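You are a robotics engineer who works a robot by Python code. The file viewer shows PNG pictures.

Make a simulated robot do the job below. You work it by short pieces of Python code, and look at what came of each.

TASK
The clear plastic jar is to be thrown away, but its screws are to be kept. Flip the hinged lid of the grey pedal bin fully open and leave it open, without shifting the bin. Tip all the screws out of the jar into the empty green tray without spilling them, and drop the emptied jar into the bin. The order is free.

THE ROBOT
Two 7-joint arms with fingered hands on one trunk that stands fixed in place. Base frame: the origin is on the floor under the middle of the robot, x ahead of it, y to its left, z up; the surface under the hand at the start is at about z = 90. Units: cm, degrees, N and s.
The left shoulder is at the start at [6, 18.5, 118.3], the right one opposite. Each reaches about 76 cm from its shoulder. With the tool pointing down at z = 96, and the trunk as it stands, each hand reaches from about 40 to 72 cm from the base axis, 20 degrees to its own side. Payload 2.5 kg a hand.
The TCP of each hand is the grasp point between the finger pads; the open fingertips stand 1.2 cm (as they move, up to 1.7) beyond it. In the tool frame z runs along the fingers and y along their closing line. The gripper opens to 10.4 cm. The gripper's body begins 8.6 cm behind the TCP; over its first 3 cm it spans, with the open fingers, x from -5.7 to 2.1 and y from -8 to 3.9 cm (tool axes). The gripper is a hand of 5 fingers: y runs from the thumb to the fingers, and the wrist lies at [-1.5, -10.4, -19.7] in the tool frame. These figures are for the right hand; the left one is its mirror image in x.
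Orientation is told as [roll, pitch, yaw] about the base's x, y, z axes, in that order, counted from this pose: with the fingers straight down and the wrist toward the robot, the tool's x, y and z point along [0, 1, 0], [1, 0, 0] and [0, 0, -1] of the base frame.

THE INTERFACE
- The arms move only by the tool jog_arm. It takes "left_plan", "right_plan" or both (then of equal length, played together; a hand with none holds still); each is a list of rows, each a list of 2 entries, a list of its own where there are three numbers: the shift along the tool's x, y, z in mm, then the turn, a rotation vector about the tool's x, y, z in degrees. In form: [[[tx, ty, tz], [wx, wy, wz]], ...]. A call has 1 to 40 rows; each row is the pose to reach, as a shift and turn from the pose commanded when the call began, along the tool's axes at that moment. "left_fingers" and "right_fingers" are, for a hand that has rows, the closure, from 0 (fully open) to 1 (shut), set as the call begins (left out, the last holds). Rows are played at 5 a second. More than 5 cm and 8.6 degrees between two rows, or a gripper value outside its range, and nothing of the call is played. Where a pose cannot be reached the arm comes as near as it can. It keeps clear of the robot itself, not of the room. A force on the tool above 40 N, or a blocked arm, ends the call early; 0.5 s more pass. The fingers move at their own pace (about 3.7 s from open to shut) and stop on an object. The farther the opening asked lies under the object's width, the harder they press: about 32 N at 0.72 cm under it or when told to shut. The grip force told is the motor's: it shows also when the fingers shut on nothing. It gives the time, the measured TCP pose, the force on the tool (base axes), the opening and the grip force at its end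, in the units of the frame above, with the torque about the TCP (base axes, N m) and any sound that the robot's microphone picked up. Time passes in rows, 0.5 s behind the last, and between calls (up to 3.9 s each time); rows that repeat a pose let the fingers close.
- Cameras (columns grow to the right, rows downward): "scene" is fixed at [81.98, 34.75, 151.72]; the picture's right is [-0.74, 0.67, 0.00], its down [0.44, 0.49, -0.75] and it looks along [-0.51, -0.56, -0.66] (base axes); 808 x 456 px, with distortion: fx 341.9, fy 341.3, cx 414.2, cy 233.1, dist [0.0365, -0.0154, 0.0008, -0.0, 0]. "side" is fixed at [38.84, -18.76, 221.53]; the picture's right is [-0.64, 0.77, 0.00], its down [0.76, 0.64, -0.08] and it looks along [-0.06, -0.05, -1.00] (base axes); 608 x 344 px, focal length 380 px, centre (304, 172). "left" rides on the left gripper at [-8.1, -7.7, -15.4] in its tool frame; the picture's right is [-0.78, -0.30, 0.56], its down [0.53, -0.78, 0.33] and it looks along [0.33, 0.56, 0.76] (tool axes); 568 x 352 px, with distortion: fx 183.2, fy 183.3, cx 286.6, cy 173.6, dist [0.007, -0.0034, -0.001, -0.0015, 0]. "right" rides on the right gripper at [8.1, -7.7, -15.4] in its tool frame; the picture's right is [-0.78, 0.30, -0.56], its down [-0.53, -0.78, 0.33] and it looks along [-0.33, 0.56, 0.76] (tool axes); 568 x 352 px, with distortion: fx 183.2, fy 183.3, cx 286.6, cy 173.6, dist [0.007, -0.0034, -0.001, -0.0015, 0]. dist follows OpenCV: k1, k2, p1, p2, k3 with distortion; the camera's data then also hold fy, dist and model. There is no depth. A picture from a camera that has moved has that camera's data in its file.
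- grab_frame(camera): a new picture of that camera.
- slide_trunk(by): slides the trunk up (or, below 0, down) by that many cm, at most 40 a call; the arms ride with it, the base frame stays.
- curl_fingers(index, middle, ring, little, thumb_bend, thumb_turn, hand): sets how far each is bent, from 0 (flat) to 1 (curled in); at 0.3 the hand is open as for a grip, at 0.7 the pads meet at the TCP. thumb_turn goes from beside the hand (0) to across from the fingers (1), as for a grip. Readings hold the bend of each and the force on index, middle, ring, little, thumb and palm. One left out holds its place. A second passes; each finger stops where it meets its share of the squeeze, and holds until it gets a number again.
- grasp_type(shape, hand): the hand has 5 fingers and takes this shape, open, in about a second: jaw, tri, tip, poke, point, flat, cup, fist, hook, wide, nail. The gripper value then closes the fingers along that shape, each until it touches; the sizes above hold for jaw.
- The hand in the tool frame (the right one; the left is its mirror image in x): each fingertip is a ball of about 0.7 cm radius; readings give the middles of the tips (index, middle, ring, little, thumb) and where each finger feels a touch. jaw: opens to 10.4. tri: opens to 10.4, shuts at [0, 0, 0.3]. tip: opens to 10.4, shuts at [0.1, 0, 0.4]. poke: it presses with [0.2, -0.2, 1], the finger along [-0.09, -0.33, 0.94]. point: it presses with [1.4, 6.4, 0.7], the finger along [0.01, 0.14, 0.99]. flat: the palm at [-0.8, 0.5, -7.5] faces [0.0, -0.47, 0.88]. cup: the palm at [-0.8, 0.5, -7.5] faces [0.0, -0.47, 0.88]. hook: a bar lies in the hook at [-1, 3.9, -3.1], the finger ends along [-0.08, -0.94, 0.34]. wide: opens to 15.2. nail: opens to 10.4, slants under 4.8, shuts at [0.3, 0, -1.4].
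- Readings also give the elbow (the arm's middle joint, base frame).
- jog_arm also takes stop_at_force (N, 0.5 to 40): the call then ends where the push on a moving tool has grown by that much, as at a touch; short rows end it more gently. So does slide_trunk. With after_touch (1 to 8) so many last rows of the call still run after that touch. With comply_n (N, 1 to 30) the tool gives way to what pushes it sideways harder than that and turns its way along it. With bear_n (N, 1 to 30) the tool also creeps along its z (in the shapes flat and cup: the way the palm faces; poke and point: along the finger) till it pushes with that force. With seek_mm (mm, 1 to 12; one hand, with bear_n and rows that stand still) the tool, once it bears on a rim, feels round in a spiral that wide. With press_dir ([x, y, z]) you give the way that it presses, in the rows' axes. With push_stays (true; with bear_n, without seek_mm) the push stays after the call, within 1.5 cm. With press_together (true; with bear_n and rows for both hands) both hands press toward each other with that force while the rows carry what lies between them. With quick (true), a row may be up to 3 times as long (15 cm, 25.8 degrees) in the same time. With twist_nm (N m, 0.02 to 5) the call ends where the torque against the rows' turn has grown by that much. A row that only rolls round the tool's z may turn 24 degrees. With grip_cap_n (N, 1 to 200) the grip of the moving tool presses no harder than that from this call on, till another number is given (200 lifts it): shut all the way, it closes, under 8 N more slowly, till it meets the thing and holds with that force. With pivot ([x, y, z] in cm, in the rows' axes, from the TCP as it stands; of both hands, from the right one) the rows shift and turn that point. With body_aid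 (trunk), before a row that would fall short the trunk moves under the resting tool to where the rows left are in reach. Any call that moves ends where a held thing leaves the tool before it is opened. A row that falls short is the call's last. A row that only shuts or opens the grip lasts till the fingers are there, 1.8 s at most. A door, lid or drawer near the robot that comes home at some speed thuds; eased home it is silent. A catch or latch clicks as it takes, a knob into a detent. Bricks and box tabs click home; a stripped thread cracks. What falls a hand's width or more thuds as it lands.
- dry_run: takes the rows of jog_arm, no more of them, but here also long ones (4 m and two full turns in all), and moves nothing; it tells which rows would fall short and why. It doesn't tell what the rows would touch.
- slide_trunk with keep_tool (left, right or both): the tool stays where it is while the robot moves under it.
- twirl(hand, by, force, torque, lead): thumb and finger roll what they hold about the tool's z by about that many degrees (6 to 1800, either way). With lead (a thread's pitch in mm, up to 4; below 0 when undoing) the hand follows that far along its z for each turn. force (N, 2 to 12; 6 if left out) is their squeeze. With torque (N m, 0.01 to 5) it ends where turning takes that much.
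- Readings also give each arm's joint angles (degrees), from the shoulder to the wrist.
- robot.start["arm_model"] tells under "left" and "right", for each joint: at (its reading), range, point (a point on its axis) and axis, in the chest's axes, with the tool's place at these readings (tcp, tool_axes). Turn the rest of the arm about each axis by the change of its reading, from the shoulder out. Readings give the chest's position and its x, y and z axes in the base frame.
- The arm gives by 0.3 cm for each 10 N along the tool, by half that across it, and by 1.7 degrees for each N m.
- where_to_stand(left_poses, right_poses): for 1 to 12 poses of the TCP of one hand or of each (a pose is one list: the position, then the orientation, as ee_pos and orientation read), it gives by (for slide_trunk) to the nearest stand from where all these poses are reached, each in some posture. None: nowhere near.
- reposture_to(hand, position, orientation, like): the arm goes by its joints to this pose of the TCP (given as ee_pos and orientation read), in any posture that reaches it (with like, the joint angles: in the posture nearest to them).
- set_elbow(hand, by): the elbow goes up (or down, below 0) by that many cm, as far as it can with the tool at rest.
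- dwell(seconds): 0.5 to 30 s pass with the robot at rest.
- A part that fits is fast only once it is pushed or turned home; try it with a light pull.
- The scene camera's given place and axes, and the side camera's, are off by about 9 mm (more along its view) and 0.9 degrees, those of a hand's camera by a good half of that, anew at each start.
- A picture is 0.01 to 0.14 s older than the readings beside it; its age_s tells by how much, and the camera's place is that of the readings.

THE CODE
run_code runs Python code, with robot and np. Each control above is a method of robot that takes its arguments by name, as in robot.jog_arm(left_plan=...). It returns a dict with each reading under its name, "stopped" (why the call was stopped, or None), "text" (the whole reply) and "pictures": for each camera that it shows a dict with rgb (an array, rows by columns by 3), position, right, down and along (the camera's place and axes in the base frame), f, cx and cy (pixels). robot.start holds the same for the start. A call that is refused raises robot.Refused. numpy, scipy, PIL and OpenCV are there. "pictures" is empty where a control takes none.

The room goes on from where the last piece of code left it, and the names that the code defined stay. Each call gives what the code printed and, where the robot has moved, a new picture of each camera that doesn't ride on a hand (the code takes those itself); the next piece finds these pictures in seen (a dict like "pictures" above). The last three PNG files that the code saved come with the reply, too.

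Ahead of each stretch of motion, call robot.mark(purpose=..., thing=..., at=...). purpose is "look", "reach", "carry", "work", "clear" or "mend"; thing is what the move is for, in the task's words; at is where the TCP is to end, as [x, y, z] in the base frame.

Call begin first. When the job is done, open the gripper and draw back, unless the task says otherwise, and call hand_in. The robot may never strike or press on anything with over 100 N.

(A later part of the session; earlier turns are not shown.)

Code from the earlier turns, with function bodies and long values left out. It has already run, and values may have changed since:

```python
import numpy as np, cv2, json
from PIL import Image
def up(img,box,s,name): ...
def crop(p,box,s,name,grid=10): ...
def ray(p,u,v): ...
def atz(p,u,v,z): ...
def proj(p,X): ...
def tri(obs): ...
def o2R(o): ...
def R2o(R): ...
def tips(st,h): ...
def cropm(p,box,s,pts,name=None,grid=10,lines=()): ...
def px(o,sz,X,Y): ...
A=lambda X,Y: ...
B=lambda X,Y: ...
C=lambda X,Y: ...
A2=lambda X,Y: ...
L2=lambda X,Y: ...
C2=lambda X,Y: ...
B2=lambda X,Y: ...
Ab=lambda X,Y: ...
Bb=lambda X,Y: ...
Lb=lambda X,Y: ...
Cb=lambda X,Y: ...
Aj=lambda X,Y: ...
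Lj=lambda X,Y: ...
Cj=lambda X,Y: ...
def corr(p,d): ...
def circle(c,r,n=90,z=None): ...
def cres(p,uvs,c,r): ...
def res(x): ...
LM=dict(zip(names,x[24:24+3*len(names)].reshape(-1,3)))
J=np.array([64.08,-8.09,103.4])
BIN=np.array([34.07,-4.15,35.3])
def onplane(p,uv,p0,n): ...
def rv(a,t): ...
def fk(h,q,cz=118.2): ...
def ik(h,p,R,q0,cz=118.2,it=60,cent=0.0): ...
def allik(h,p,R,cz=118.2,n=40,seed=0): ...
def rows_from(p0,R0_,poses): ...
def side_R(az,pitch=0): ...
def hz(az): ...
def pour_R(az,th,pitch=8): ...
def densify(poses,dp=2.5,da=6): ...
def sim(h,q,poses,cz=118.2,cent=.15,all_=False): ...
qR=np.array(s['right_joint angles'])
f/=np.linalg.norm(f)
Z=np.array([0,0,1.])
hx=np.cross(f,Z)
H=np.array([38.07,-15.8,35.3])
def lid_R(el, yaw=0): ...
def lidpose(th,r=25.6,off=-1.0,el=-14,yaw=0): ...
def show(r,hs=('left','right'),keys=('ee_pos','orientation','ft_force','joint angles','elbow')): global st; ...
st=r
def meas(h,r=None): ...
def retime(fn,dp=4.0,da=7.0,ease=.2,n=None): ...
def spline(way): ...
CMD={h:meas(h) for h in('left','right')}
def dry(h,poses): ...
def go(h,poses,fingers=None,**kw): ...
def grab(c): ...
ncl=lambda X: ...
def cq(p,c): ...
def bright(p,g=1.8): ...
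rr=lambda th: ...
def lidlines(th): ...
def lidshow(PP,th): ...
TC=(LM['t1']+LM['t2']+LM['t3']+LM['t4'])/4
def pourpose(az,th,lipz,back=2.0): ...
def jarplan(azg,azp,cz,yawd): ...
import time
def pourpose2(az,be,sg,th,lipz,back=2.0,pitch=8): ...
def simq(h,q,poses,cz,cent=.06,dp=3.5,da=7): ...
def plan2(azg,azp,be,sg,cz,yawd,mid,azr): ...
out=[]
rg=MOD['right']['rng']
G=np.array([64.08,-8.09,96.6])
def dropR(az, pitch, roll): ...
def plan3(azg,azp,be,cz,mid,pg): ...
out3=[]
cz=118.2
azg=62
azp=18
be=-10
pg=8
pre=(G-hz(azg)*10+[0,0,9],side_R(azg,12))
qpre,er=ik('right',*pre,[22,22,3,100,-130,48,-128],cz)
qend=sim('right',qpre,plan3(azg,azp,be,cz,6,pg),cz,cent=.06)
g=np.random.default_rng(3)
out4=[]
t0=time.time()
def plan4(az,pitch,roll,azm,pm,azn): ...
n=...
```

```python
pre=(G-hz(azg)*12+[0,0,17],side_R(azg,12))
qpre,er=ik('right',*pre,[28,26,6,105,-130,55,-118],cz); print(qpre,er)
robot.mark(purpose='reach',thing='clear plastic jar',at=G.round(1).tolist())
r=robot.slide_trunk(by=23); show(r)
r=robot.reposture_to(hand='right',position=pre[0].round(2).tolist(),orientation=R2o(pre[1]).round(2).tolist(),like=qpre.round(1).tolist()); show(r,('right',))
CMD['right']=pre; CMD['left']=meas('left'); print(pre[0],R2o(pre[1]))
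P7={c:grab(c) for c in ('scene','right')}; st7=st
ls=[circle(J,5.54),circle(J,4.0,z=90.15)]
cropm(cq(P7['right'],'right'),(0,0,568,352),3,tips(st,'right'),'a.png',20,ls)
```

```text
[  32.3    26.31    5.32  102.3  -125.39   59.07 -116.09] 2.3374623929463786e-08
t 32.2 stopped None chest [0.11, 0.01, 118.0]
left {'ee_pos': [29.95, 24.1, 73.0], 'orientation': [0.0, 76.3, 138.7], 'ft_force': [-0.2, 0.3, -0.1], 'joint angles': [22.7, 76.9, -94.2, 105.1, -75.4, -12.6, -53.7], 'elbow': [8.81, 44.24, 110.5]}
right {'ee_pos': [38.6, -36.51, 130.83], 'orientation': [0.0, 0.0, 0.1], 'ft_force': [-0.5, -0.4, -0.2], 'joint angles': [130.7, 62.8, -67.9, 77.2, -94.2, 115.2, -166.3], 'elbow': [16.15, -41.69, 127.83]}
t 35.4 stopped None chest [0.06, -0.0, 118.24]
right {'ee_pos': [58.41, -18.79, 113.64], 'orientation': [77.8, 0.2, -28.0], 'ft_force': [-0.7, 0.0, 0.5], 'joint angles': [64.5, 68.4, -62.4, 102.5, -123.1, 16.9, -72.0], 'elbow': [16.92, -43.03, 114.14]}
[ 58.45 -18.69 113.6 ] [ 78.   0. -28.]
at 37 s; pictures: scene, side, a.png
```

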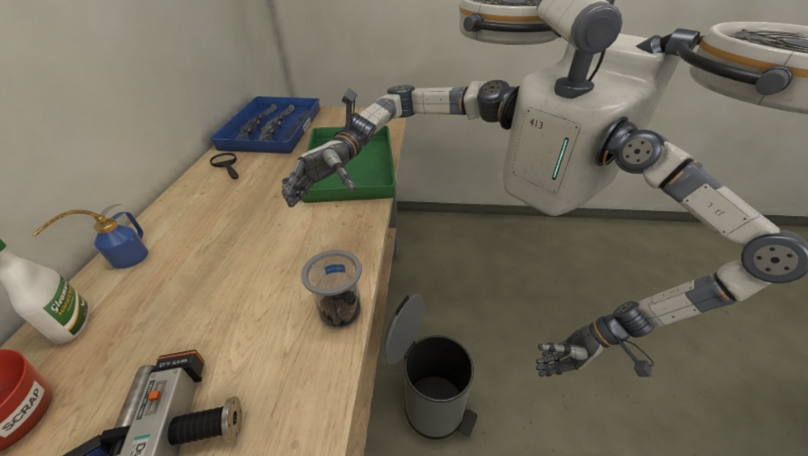

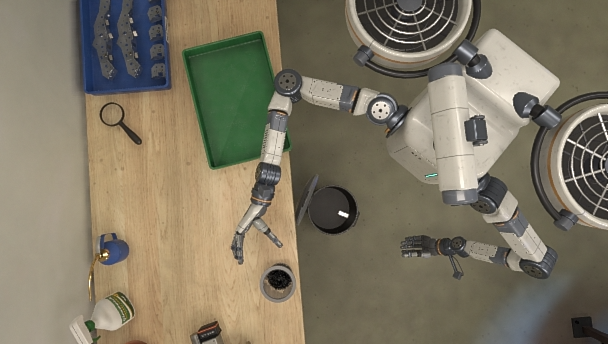

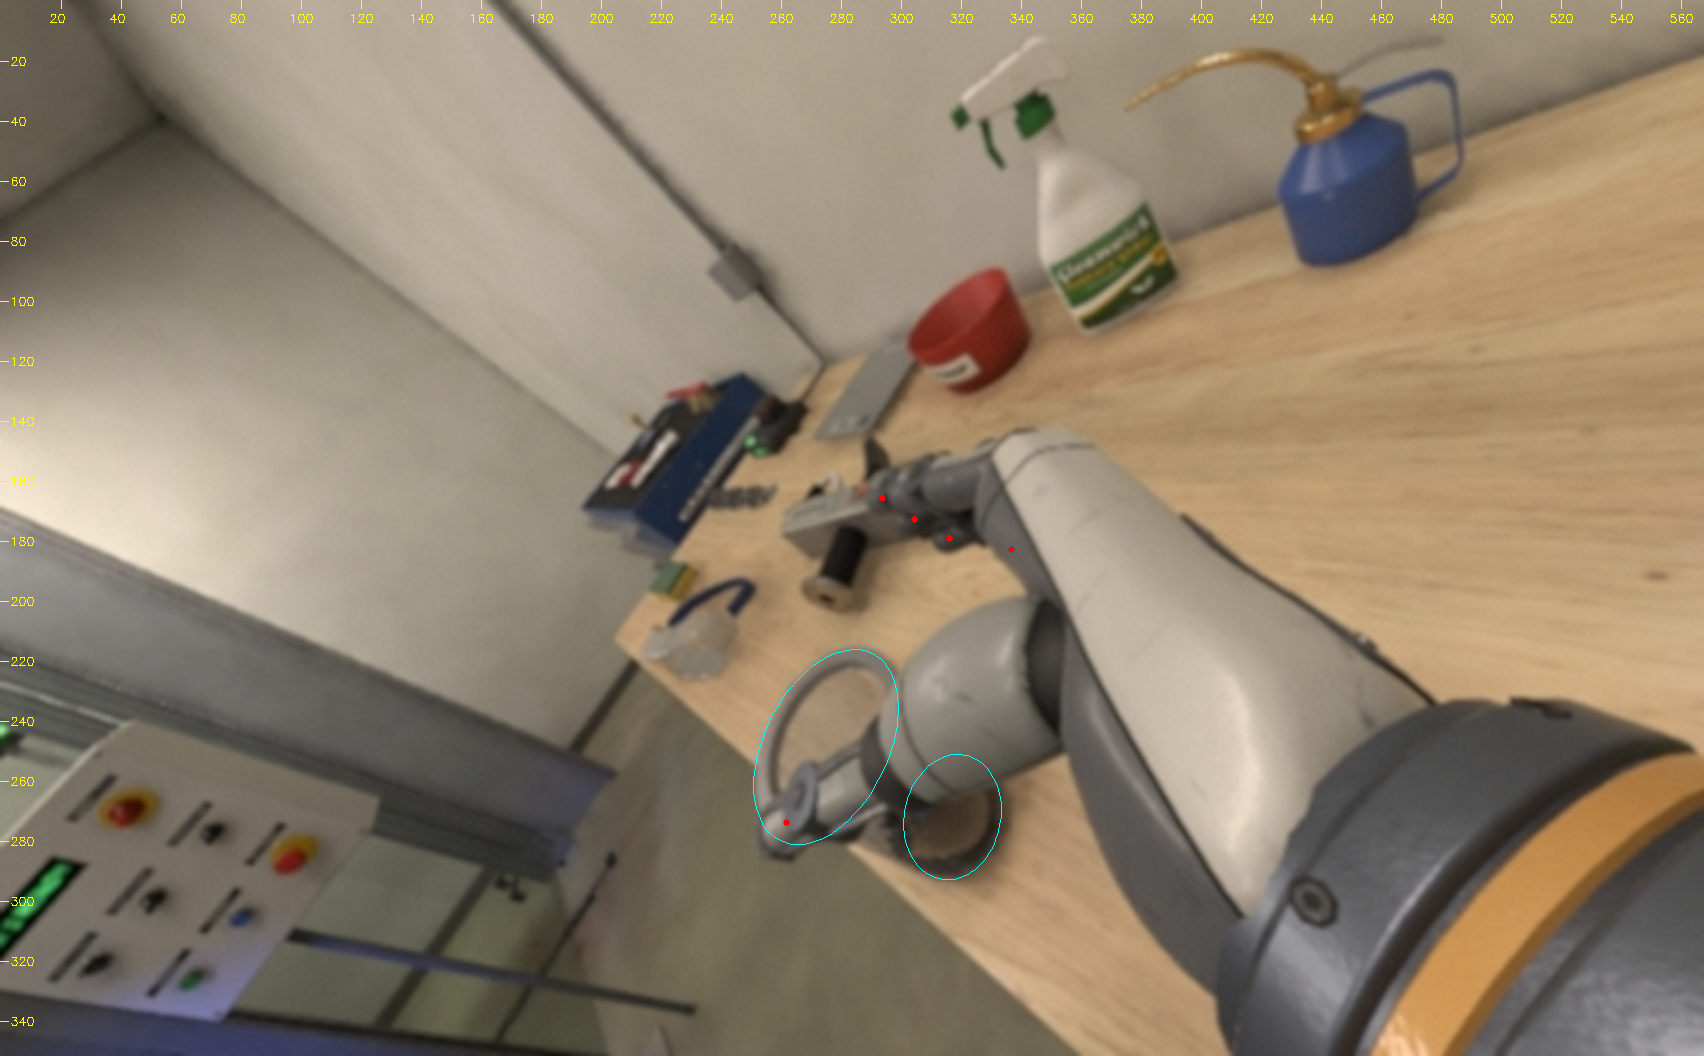

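```python
ul=(LM['t1']+LM['t2']-LM['t3']-LM['t4']); ul[2]=0; ul/=np.linalg.norm(ul); us=np.cross(ul,Z)
def d_table(X):
    n=(63-(X[:,0]-X[:,1]))/2**.5; dz=np.abs(X[:,2]-85)-5.1
    return np.hypot(np.maximum(n,0),np.maximum(dz,0))+np.minimum(np.maximum(n,dz),0)
def d_tray(X):
    a=np.abs((X-TC)@ul)-20.7; b=np.abs((X-TC)@us)-13.8
    sd_=np.hypot(np.maximum(a,0),np.maximum(b,0))+np.minimum(np.maximum(a,b),0)
    return np.hypot(np.maximum(np.abs(sd_)-.4,0),np.maximum(np.abs(X[:,2]-92.6)-2.5,0))
a_=np.radians(95); lu=f*np.cos(a_)+Z*np.sin(a_); ln=-f*np.sin(a_)+Z*np.cos(a_); LC=H+lu*12.3
def d_lid(X):
    d=X-LC; return np.hypot(np.maximum(np.hypot(d@lu,d@hx)-13.3,0),np.maximum(np.abs(d@ln-1)-1,0))
def d_bin(X):
    return np.hypot(np.hypot(X[:,0]-BIN[0],X[:,1]-BIN[1])-12,np.maximum(X[:,2]-35,0))-.35
HS=np.array([[8.1,-7.7,-15.4,2.6],[-1.5,-6.5,-14.5,3.9],[-3.5,-3,-11.5,2.3],[0,-3,-11.5,2.3],[-4,1.5,-8.5,1.8],[0.6,2,-8,1.8],[-4.7,4,-4.5,1.1],[-4.4,5.3,-1.9,.8],[-2.8,5.5,0,.8],[.6,5.5,.4,.8],[0,-5.5,.2,.8],[0,-3.3,-7,1.8]])
JS=np.array([[x_,rj*np.cos(b),rj*np.sin(b)] for x_,rj in((6.8,5.55),(-6.5,4.1)) for b in np.linspace(0,6.28,16)])
Rj=side_R(0,pg).T@side_R(0,0); JS=JS@Rj.T
def clear(q,cz,jar=True):
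    p,R,ps,_=fk('right',q,cz); t=np.linspace(0,1,9)[:,None]
    parts={'up':(ps[1]+(ps[3]-ps[1])*t,4.2),'elb':(ps[3][None],5.3),'fore':(ps[3]+(ps[5]-ps[3])*t,3.7),'wr':(ps[5][None],4.6),'hand':(p+HS[:,:3]@R.T,HS[:,3])}
    if jar: parts['jar']=(p+JS@R.T,0)
    return {(k,n):float((fn(X)-rad).min()) for k,(X,rad) in parts.items() for n,fn in(('table',d_table),('tray',d_tray),('lid',d_lid),('bin',d_bin))}
def simc(q,poses,cz=118.2,cent=.06,jar=True,lim=5):
    p,R,_,_=fk('right',q,cz); mx=0; m={}
    for pp,RR,last in densify([(p,R)]+list(poses)):
        q,er=ik('right',pp,RR,q,cz,cent=cent); mx=max(mx,er)
        for k,v in clear(q,cz,jar).items(): m[k]=min(m.get(k,99),v)
        if last:
            ps=fk('right',q,cz)[2]; print(q.round(0),'e%.1f'%mx,'elb',ps[3].round(0),'wr',ps[5].round(0),{'-'.join(k):round(v,1) for k,v in m.items() if v<lim}); mx=0; m={}
    return q
qn=np.array(st['right_joint angles'])
for azg_,azp_ in((62,18),(70,25),(55,10)):
    full=plan3(azg_,azp_,be,cz,6,pg)+plan4(70,55,-25,76,14,87)
    print(azg_,azp_); simc(qn,full); print(dry('right',full))
```

```text
62 18
[  33.   46.  -46.   83. -143.   -1.  -78.] e0.0 elb [ 18. -37. 102.] wr [ 42. -28.  98.] {'elb-tray': 4.3, 'fore-table': 4.1, 'fore-tray': 1.3, 'wr-table': 3.2, 'hand-table': 1.4, 'jar-table': -0.0}
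[  36.   29.  -41.   75. -140.    6.  -91.] e0.0 elb [ 21. -30.  99.] wr [ 46. -21.  98.] {'up-tray': 4.1, 'elb-tray': 3.0, 'fore-table': 4.1, 'fore-tray': 1.4, 'wr-table': 3.2, 'hand-table': 1.4, 'jar-table': -0.0}
[  37.   36.  -32.   89. -135.   22.  -92.] e0.0 elb [ 21. -33. 101.] wr [ 45. -24. 107.] {'up-tray': 4.1, 'elb-tray': 3.0, 'fore-tray': 2.6, 'hand-table': 3.6, 'jar-table': 2.2}
[ -16.   65.   16.  101. -119.    9.  -89.] e0.0 elb [  5. -43. 107.] wr [ 31. -43. 108.] {'up-tray': 4.5, 'elb-tray': 3.4, 'fore-tray': 4.3}
[-50.  20.  77. 122. -84.  55. -90.] e0.0 elb [-13. -29. 102.] wr [  5. -47. 110.] {'hand-tray': 3.5, 'jar-tray': 3.2}
[-42.  29.  75. 100. -73.  78. -65.] e0.0 elb [ -9. -33. 101.] wr [  6. -54. 107.] {'hand-table': 4.0, 'hand-tray': 0.6, 'jar-table': 5.0, 'jar-tray': 2.6}
[-38.  48.  74.  71. -55.  95. -39.] e0.0 elb [ -4. -40. 105.] wr [  7. -63. 109.] {'hand-table': 4.8, 'hand-tray': 1.4, 'jar-table': 4.8, 'jar-tray': 3.8}
[-28.  52.  58. 112. -89.  64. -50.] e0.0 elb [ -0. -41. 104.] wr [ 21. -47. 117.] {}
[  25.   44.  -24.  112. -122.   38.  -95.] e0.0 elb [ 16. -37. 101.] wr [ 37. -24. 109.] {'elb-tray': 4.5}
[  22.   30.  -53.   92. -139.   18. -130.] e0.0 elb [ 16. -30.  96.] wr [ 35. -13.  92.] {'elb-tray': 4.6, 'fore-tray': 4.1, 'hand-table': 0.8, 'jar-table': 1.9}
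[   5.   13.  -55.   39. -147.  -26. -151.] e0.0 elb [ 10. -23.  92.] wr [ 20. -16.  69.] {}
every row is in reach
right fingertips at the last pose, as now bent (base frame): [[39.6, -2.8, 57.7], [40.0, -4.1, 56.7], [40.1, -5.8, 56.2], [39.8, -8.1, 56.9], [28.3, -3.5, 54.6]]
70 25
[  64.   50.  -93.   71. -124.  -22.  -72.] e0.0 elb [ 23. -38. 110.] wr [ 45. -31.  98.] {'fore-table': 4.1, 'fore-tray': 4.5, 'wr-table': 3.2, 'hand-table': 1.4, 'jar-table': -0.0}
[  61.   38.  -85.   67. -115.  -15.  -86.] e0.0 elb [ 26. -34. 108.] wr [ 48. -23.  98.] {'fore-table': 4.1, 'wr-table': 3.2, 'hand-table': 1.4, 'jar-table': -0.0}
[  71.   50.  -85.   82. -111.   -5.  -85.] e0.0 elb [ 24. -38. 112.] wr [ 47. -26. 107.] {'hand-table': 3.6, 'jar-table': 2.3}
[  53.   91.  -76.   93. -116.  -17.  -72.] e0.0 elb [  8. -45. 118.] wr [ 32. -46. 108.] {}
[  27.  134. -102.  114. -113.  -53.  -28.] e0.0 elb [ -2. -39. 133.] wr [  4. -50. 110.] {'hand-tray': 3.4, 'jar-tray': 3.2}
[   5.  119.  -92.   92. -124.  -74.   25.] e0.0 elb [  5. -43. 130.] wr [  6. -57. 107.] {'hand-table': 4.0, 'hand-tray': 0.3, 'jar-table': 5.0, 'jar-tray': 2.1}
[  -4.  108.  -83.   59. -129. -102.   80.] e0.0 elb [  7. -45. 124.] wr [  8. -65. 109.] {'hand-table': 4.8, 'hand-tray': 1.0, 'jar-table': 4.8, 'jar-tray': 3.2}
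[   4.  134.  -55.  112. -114.  -37.   18.] e0.0 elb [  6. -39. 136.] wr [ 21. -47. 117.] {}
[ -58.  135.   25.  112.  -56.  -29. -108.] e0.0 elb [ 24. -37. 127.] wr [ 37. -24. 109.] {}
[ -66.  147.   25.  115.  -43.  -23. -157.] e12.7 elb [ 28. -32. 126.] wr [ 35. -19. 105.] {'hand-table': 2.2, 'jar-table': 2.0}
[ -66.  147.    7.  121.  -38.  -23. -172.] e29.5 elb [ 28. -33. 126.] wr [ 29. -24. 101.] {'hand-table': 1.6, 'jar-table': 3.6}
every row is in reach
right fingertips at the last pose, as now bent (base frame): [[39.6, -2.8, 57.7], [40.0, -4.1, 56.7], [40.1, -5.8, 56.2], [39.8, -8.1, 56.9], [28.3, -3.5, 54.6]]
55 10
[  19.   35.  -26.   92. -162.   11.  -73.] e0.0 elb [ 15. -33.  97.] wr [ 40. -25.  98.] {'elb-tray': 4.7, 'fore-table': 4.0, 'fore-tray': 0.9, 'wr-table': 3.2, 'hand-table': 1.4, 'jar-table': -0.0}
[  27.   18.  -23.   80. -158.   15.  -91.] e0.0 elb [ 19. -26.  96.] wr [ 44. -18.  98.] {'fore-table': 3.9, 'fore-tray': 2.0, 'wr-table': 3.2, 'hand-table': 1.4, 'jar-table': -0.0}
[  29.   22.  -16.   94. -151.   32.  -94.] e0.0 elb [ 20. -28.  97.] wr [ 43. -21. 107.] {'elb-tray': 4.7, 'fore-tray': 4.6, 'hand-table': 3.6, 'jar-table': 2.2}
[  -3.   40.   24.  107. -134.   32.  -98.] e0.0 elb [  7. -36.  98.] wr [ 30. -40. 108.] {'fore-tray': 3.6}
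[ -37.   15.   77.  129. -104.   62.  -77.] e0.0 elb [ -9. -27.  97.] wr [  7. -44. 110.] {'hand-tray': 3.6, 'jar-tray': 3.1}
[-33.  23.  76. 108. -86.  78. -55.] e0.0 elb [ -7. -31.  98.] wr [  7. -51. 107.] {'hand-table': 4.0, 'hand-tray': 0.6, 'jar-table': 5.0, 'jar-tray': 3.6}
[-32.  40.  78.  82. -65.  90. -30.] e0.0 elb [ -4. -37. 102.] wr [  7. -60. 109.] {'hand-table': 4.8, 'hand-tray': 1.4, 'jar-table': 4.8, 'jar-tray': 4.6}
[-24.  50.  57. 112. -91.  68. -50.] e0.0 elb [  0. -40. 103.] wr [ 21. -47. 117.] {}
[  24.   42.  -22.  112. -122.   40.  -97.] e0.0 elb [ 16. -36. 100.] wr [ 37. -24. 109.] {'elb-tray': 4.5}
[  22.   29.  -52.   92. -138.   18. -132.] e0.0 elb [ 16. -30.  96.] wr [ 35. -13.  92.] {'elb-tray': 4.6, 'fore-tray': 4.1, 'hand-table': 0.8, 'jar-table': 1.9}
[   5.   13.  -55.   39. -146.  -26. -151.] e0.0 elb [ 10. -23.  92.] wr [ 20. -16.  69.] {}
every row is in reach
right fingertips at the last pose, as now bent (base frame): [[39.6, -2.8, 57.7], [40.0, -4.1, 56.7], [40.1, -5.8, 56.2], [39.8, -8.1, 56.9], [28.3, -3.5, 54.6]]
at 40 s; pictures: scene, side
```

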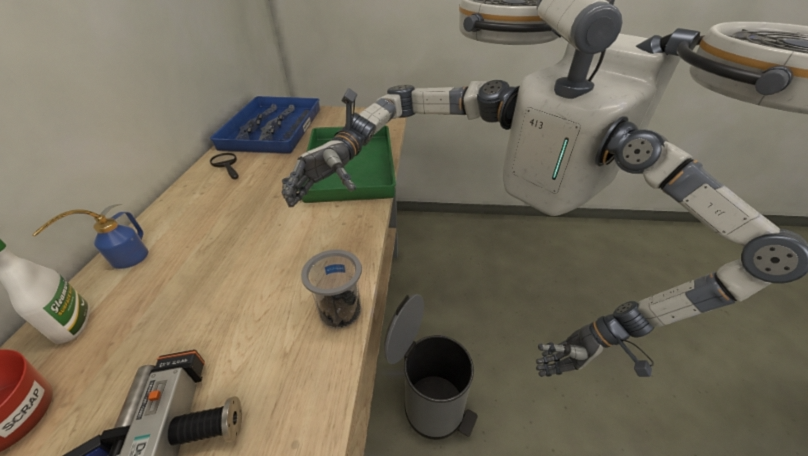

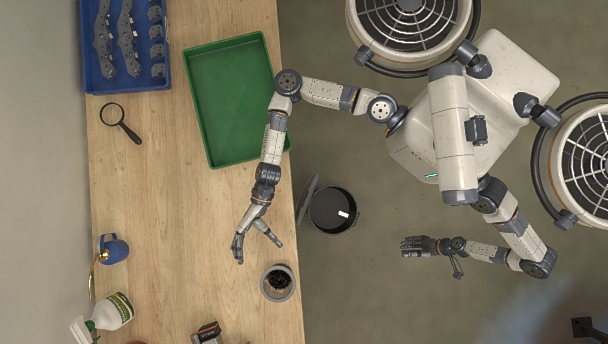

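```python
azg=60; pg=9
Gt=G+hz(azg)*0.3
way=[CMD['right'],(G-hz(azg)*10.3+[0,0,7],side_R(azg,13)),(G-hz(azg)*6.5+[0,0,2],side_R(azg,12)),(G-hz(azg)*3+[0,0,.7],side_R(azg,10.3)),(Gt,side_R(azg,pg))]
fn=spline(way); n=19
path=[fn(1-(1-u)**2.2*(1+1.5*u)) for u in np.arange(1,n+1)/n]
print(np.array([p for p,_ in path])-G)
simc(qn,way[1:],jar=False)
t=dry('right',path); print(t)
if t.startswith('every row'):
    robot.mark(purpose='reach',thing='clear plastic jar',at=Gt.round(1).tolist())
    r=go('right',path); print(r['right_finger forces'],r.get('right_touch'))
    P8={c:grab(c) for c in ('scene','side','right')}
    cropm(cq(P8['right'],'right'),(140,80,420,330),5,tips(st,'right'),'a.png',20,ls)
    Image.fromarray(np.hstack([cropm(cq(P8['scene'],'scene'),(270,210,410,340),7,tips(st,'right'),lines=ls),cropm(cq(P8['side'],'side'),(235,225,315,316),10,tips(st,'right'),lines=ls)])).save('b.png')
```

```text
[[ -5.65 -10.52  16.01]
 [ -5.67 -10.42  14.8 ]
 [ -5.67 -10.28  13.41]
 [ -5.64 -10.09  11.88]
 [ -5.56  -9.81  10.26]
 [ -5.4   -9.42   8.59]
 [ -5.13  -8.89   6.92]
 [ -4.75  -8.2    5.28]
 [ -4.25  -7.34   3.81]
 [ -3.67  -6.34   2.6 ]
 [ -3.01  -5.22   1.73]
 [ -2.34  -4.05   1.17]
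 [ -1.7   -2.94   0.8 ]
 [ -1.13  -1.96   0.53]
 [ -0.67  -1.15   0.33]
 [ -0.3   -0.52   0.18]
 [ -0.04  -0.07   0.08]
 [  0.11   0.19   0.02]
 [  0.15   0.26  -0.  ]]
[  37.   57.  -44.   99. -148.   15.  -64.] e0.0 elb [ 17. -40. 106.] wr [ 40. -29. 107.] {}
[  32.   43.  -39.   90. -151.   13.  -74.] e0.0 elb [ 18. -36. 102.] wr [ 42. -25. 101.] {'elb-tray': 3.9, 'fore-tray': 2.8, 'hand-table': 3.7}
[  32.   34.  -37.   83. -151.   11.  -81.] e0.0 elb [ 20. -32.  99.] wr [ 44. -22.  99.] {'up-tray': 4.4, 'elb-tray': 3.3, 'fore-tray': 2.1, 'wr-table': 4.7, 'hand-table': 2.3}
[  33.   26.  -36.   76. -149.   10.  -88.] e0.0 elb [ 21. -29.  98.] wr [ 45. -20.  98.] {'up-tray': 4.4, 'elb-tray': 3.3, 'fore-table': 4.4, 'fore-tray': 2.4, 'wr-table': 3.5, 'hand-table': 1.5}
every row is in reach
right fingertips at the last pose, as now bent (base frame): [[69.5, -10.4, 97.1], [69.5, -10.6, 95.5], [69.1, -11.2, 93.8], [67.9, -12.9, 92.7], [59.2, -4.7, 96.6]]
t 46.7 stopped None chest [0.01, 0.01, 118.11]
right {'ee_pos': [64.2, -7.78, 96.58], 'orientation': [80.8, -0.2, -30.0], 'ft_force': [0.2, -1.7, 1.0], 'joint angles': [32.2, 24.2, -32.6, 76.7, -144.4, 11.8, -95.9], 'elbow': [20.57, -28.62, 97.72]}
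right joints allow a turn about the tool's z of [110.0, -60.0]
err [-0.03  0.05 -0.02] [-0.27 -0.07 -0.  ]
[1.1, 0.0, 0.2, 0.0, 0.0, 0.1] [[0.91, 3.76, -3.22], None, None, None, None]
at 48 s; pictures: scene, side, a.png, b.png
```

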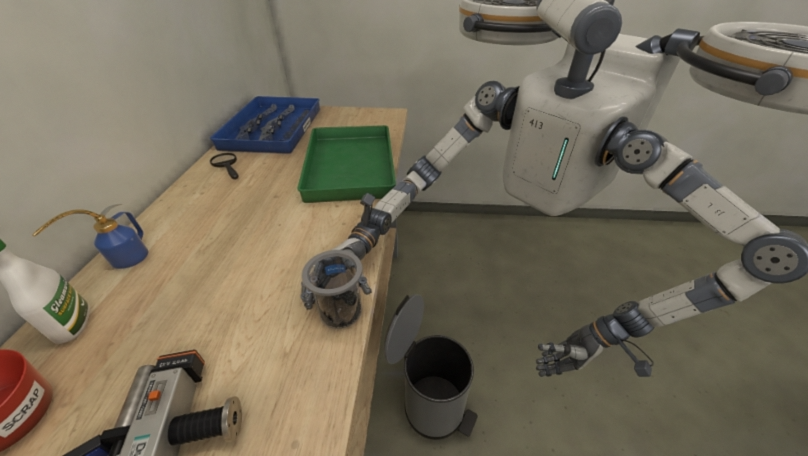

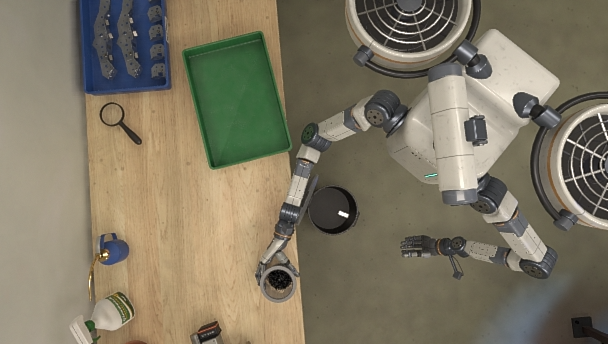

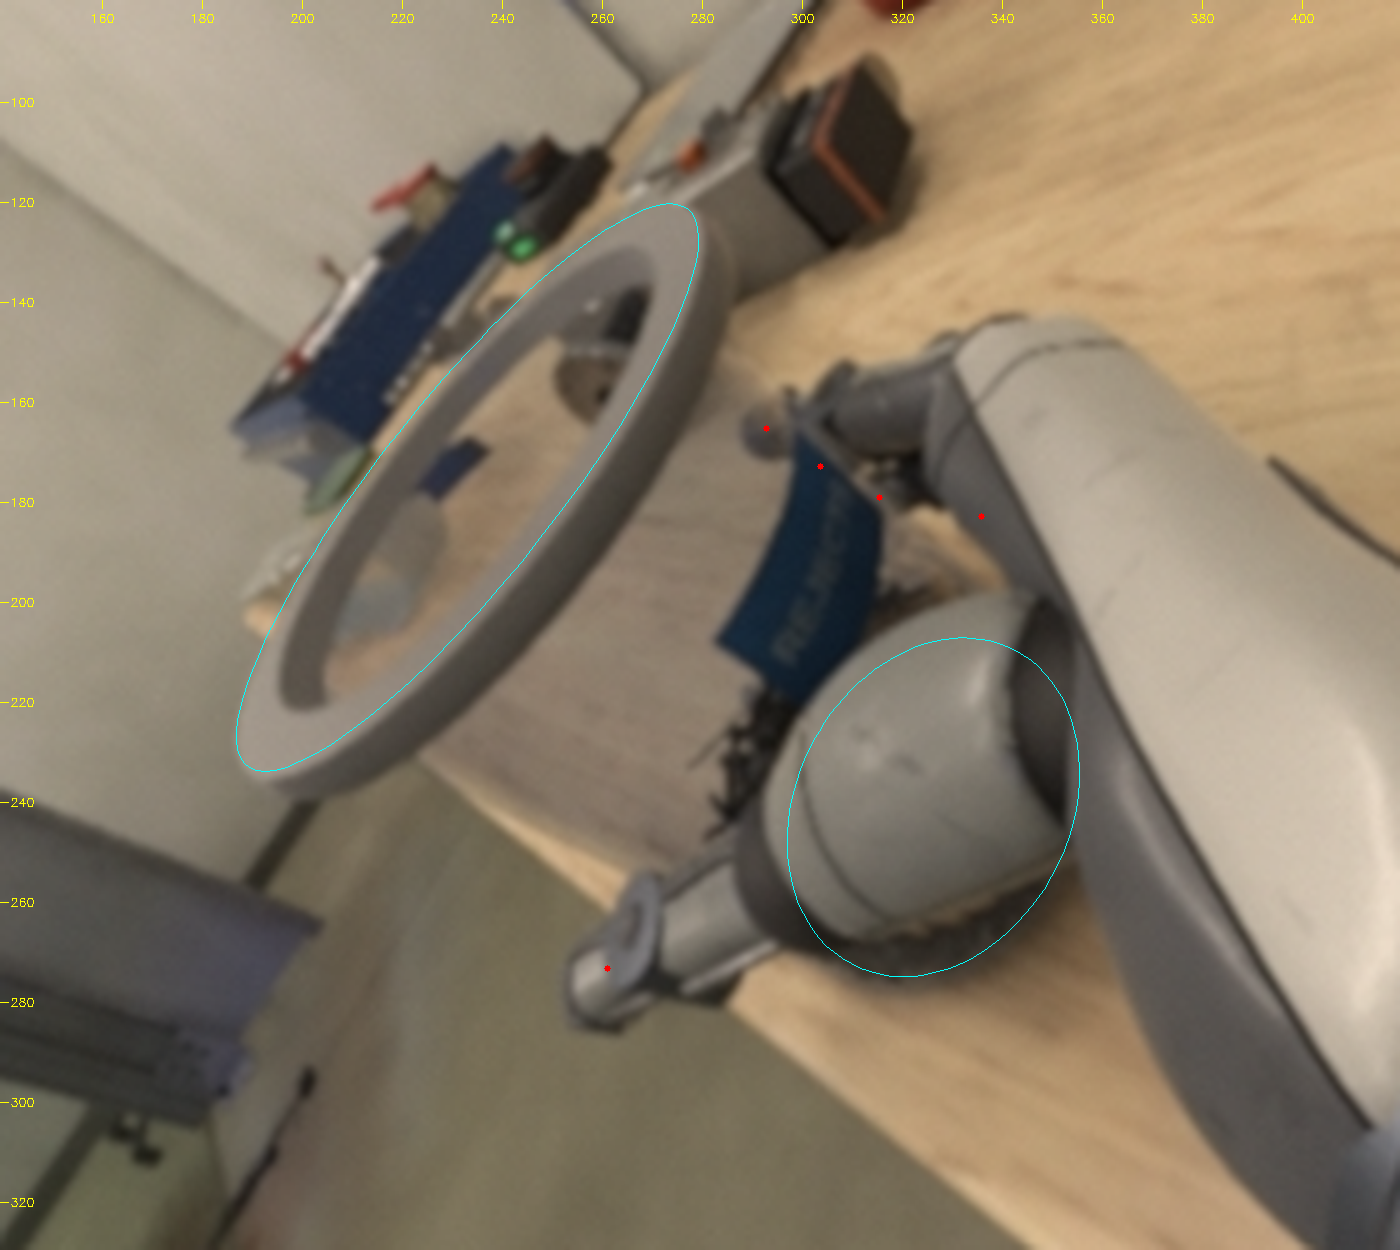

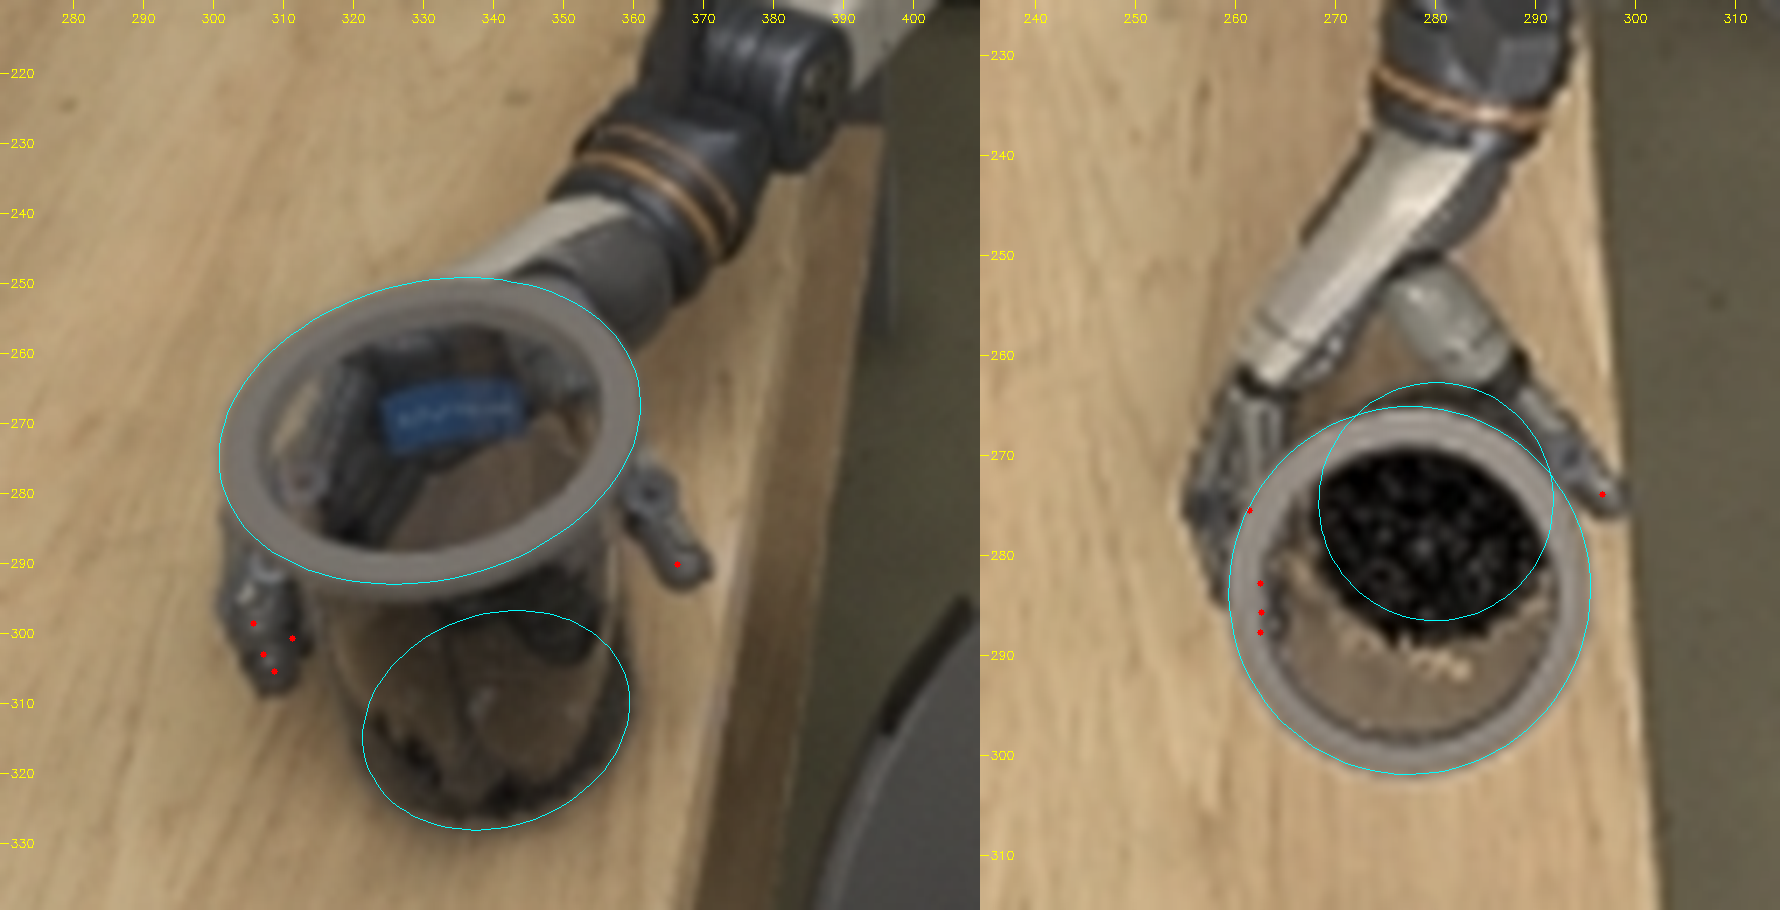

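```python
def hand(r): print({k:r.get('right_'+k) for k in('grip_width','grip_force','bend','finger forces','fingertips','touch','wrist_torque')})
r=go('right',[CMD['right']]*4,fingers=1,grip_cap_n=28); hand(r); print([ (k,r[k]) for k in r if 'mean' in k])
P9={c:grab(c) for c in ('scene','side','right')}
cropm(cq(P9['right'],'right'),(140,80,420,330),5,tips(st,'right'),'a.png',20,ls)
Image.fromarray(np.hstack([cropm(cq(P9['scene'],'scene'),(270,210,410,340),7,tips(st,'right'),lines=ls),cropm(cq(P9['side'],'side'),(235,225,315,316),10,tips(st,'right'),lines=ls)])).save('b.png')
```

```text
t 52.5 stopped None chest [0.01, 0.01, 118.11]
right {'ee_pos': [64.2, -7.79, 96.59], 'orientation': [81.0, -0.4, -29.9], 'ft_force': [0.6, 0.0, -0.5], 'joint angles': [32.3, 24.4, -33.0, 76.4, -144.0, 11.0, -95.9], 'elbow': [20.54, -28.53, 97.86]}
right joints allow a turn about the tool's z of [110.0, -60.0]
err [-0.03  0.04 -0.01] [-0.2  -0.35  0.1 ]
{'grip_width': 7.98, 'grip_force': 28.2, 'bend': [0.38, 0.39, 0.39, 0.42, 0.43, 0.98], 'finger forces': [16.2, 7.7, 3.6, 5.5, 31.0, 0.0], 'fingertips': [[0.57, 4.84, 0.39], [-1.12, 4.83, 0.38], [-2.83, 4.88, -0.03], [-4.29, 4.49, -1.22], [0.09, -4.72, 0.3]], 'touch': [[0.69, 4.52, -1.26], [-1.16, 4.29, 0.28], [-2.73, 4.33, 0.04], [-4.26, 3.69, -2.05], [0.08, -4.31, 0.24]], 'wrist_torque': [-0.19, -0.08, -0.03]}
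[('left_mean force', [0.13, -0.08, -0.02]), ('right_mean force', [0.22, 0.14, -0.13])]
at 54 s; pictures: scene, side, a.png, b.png
```

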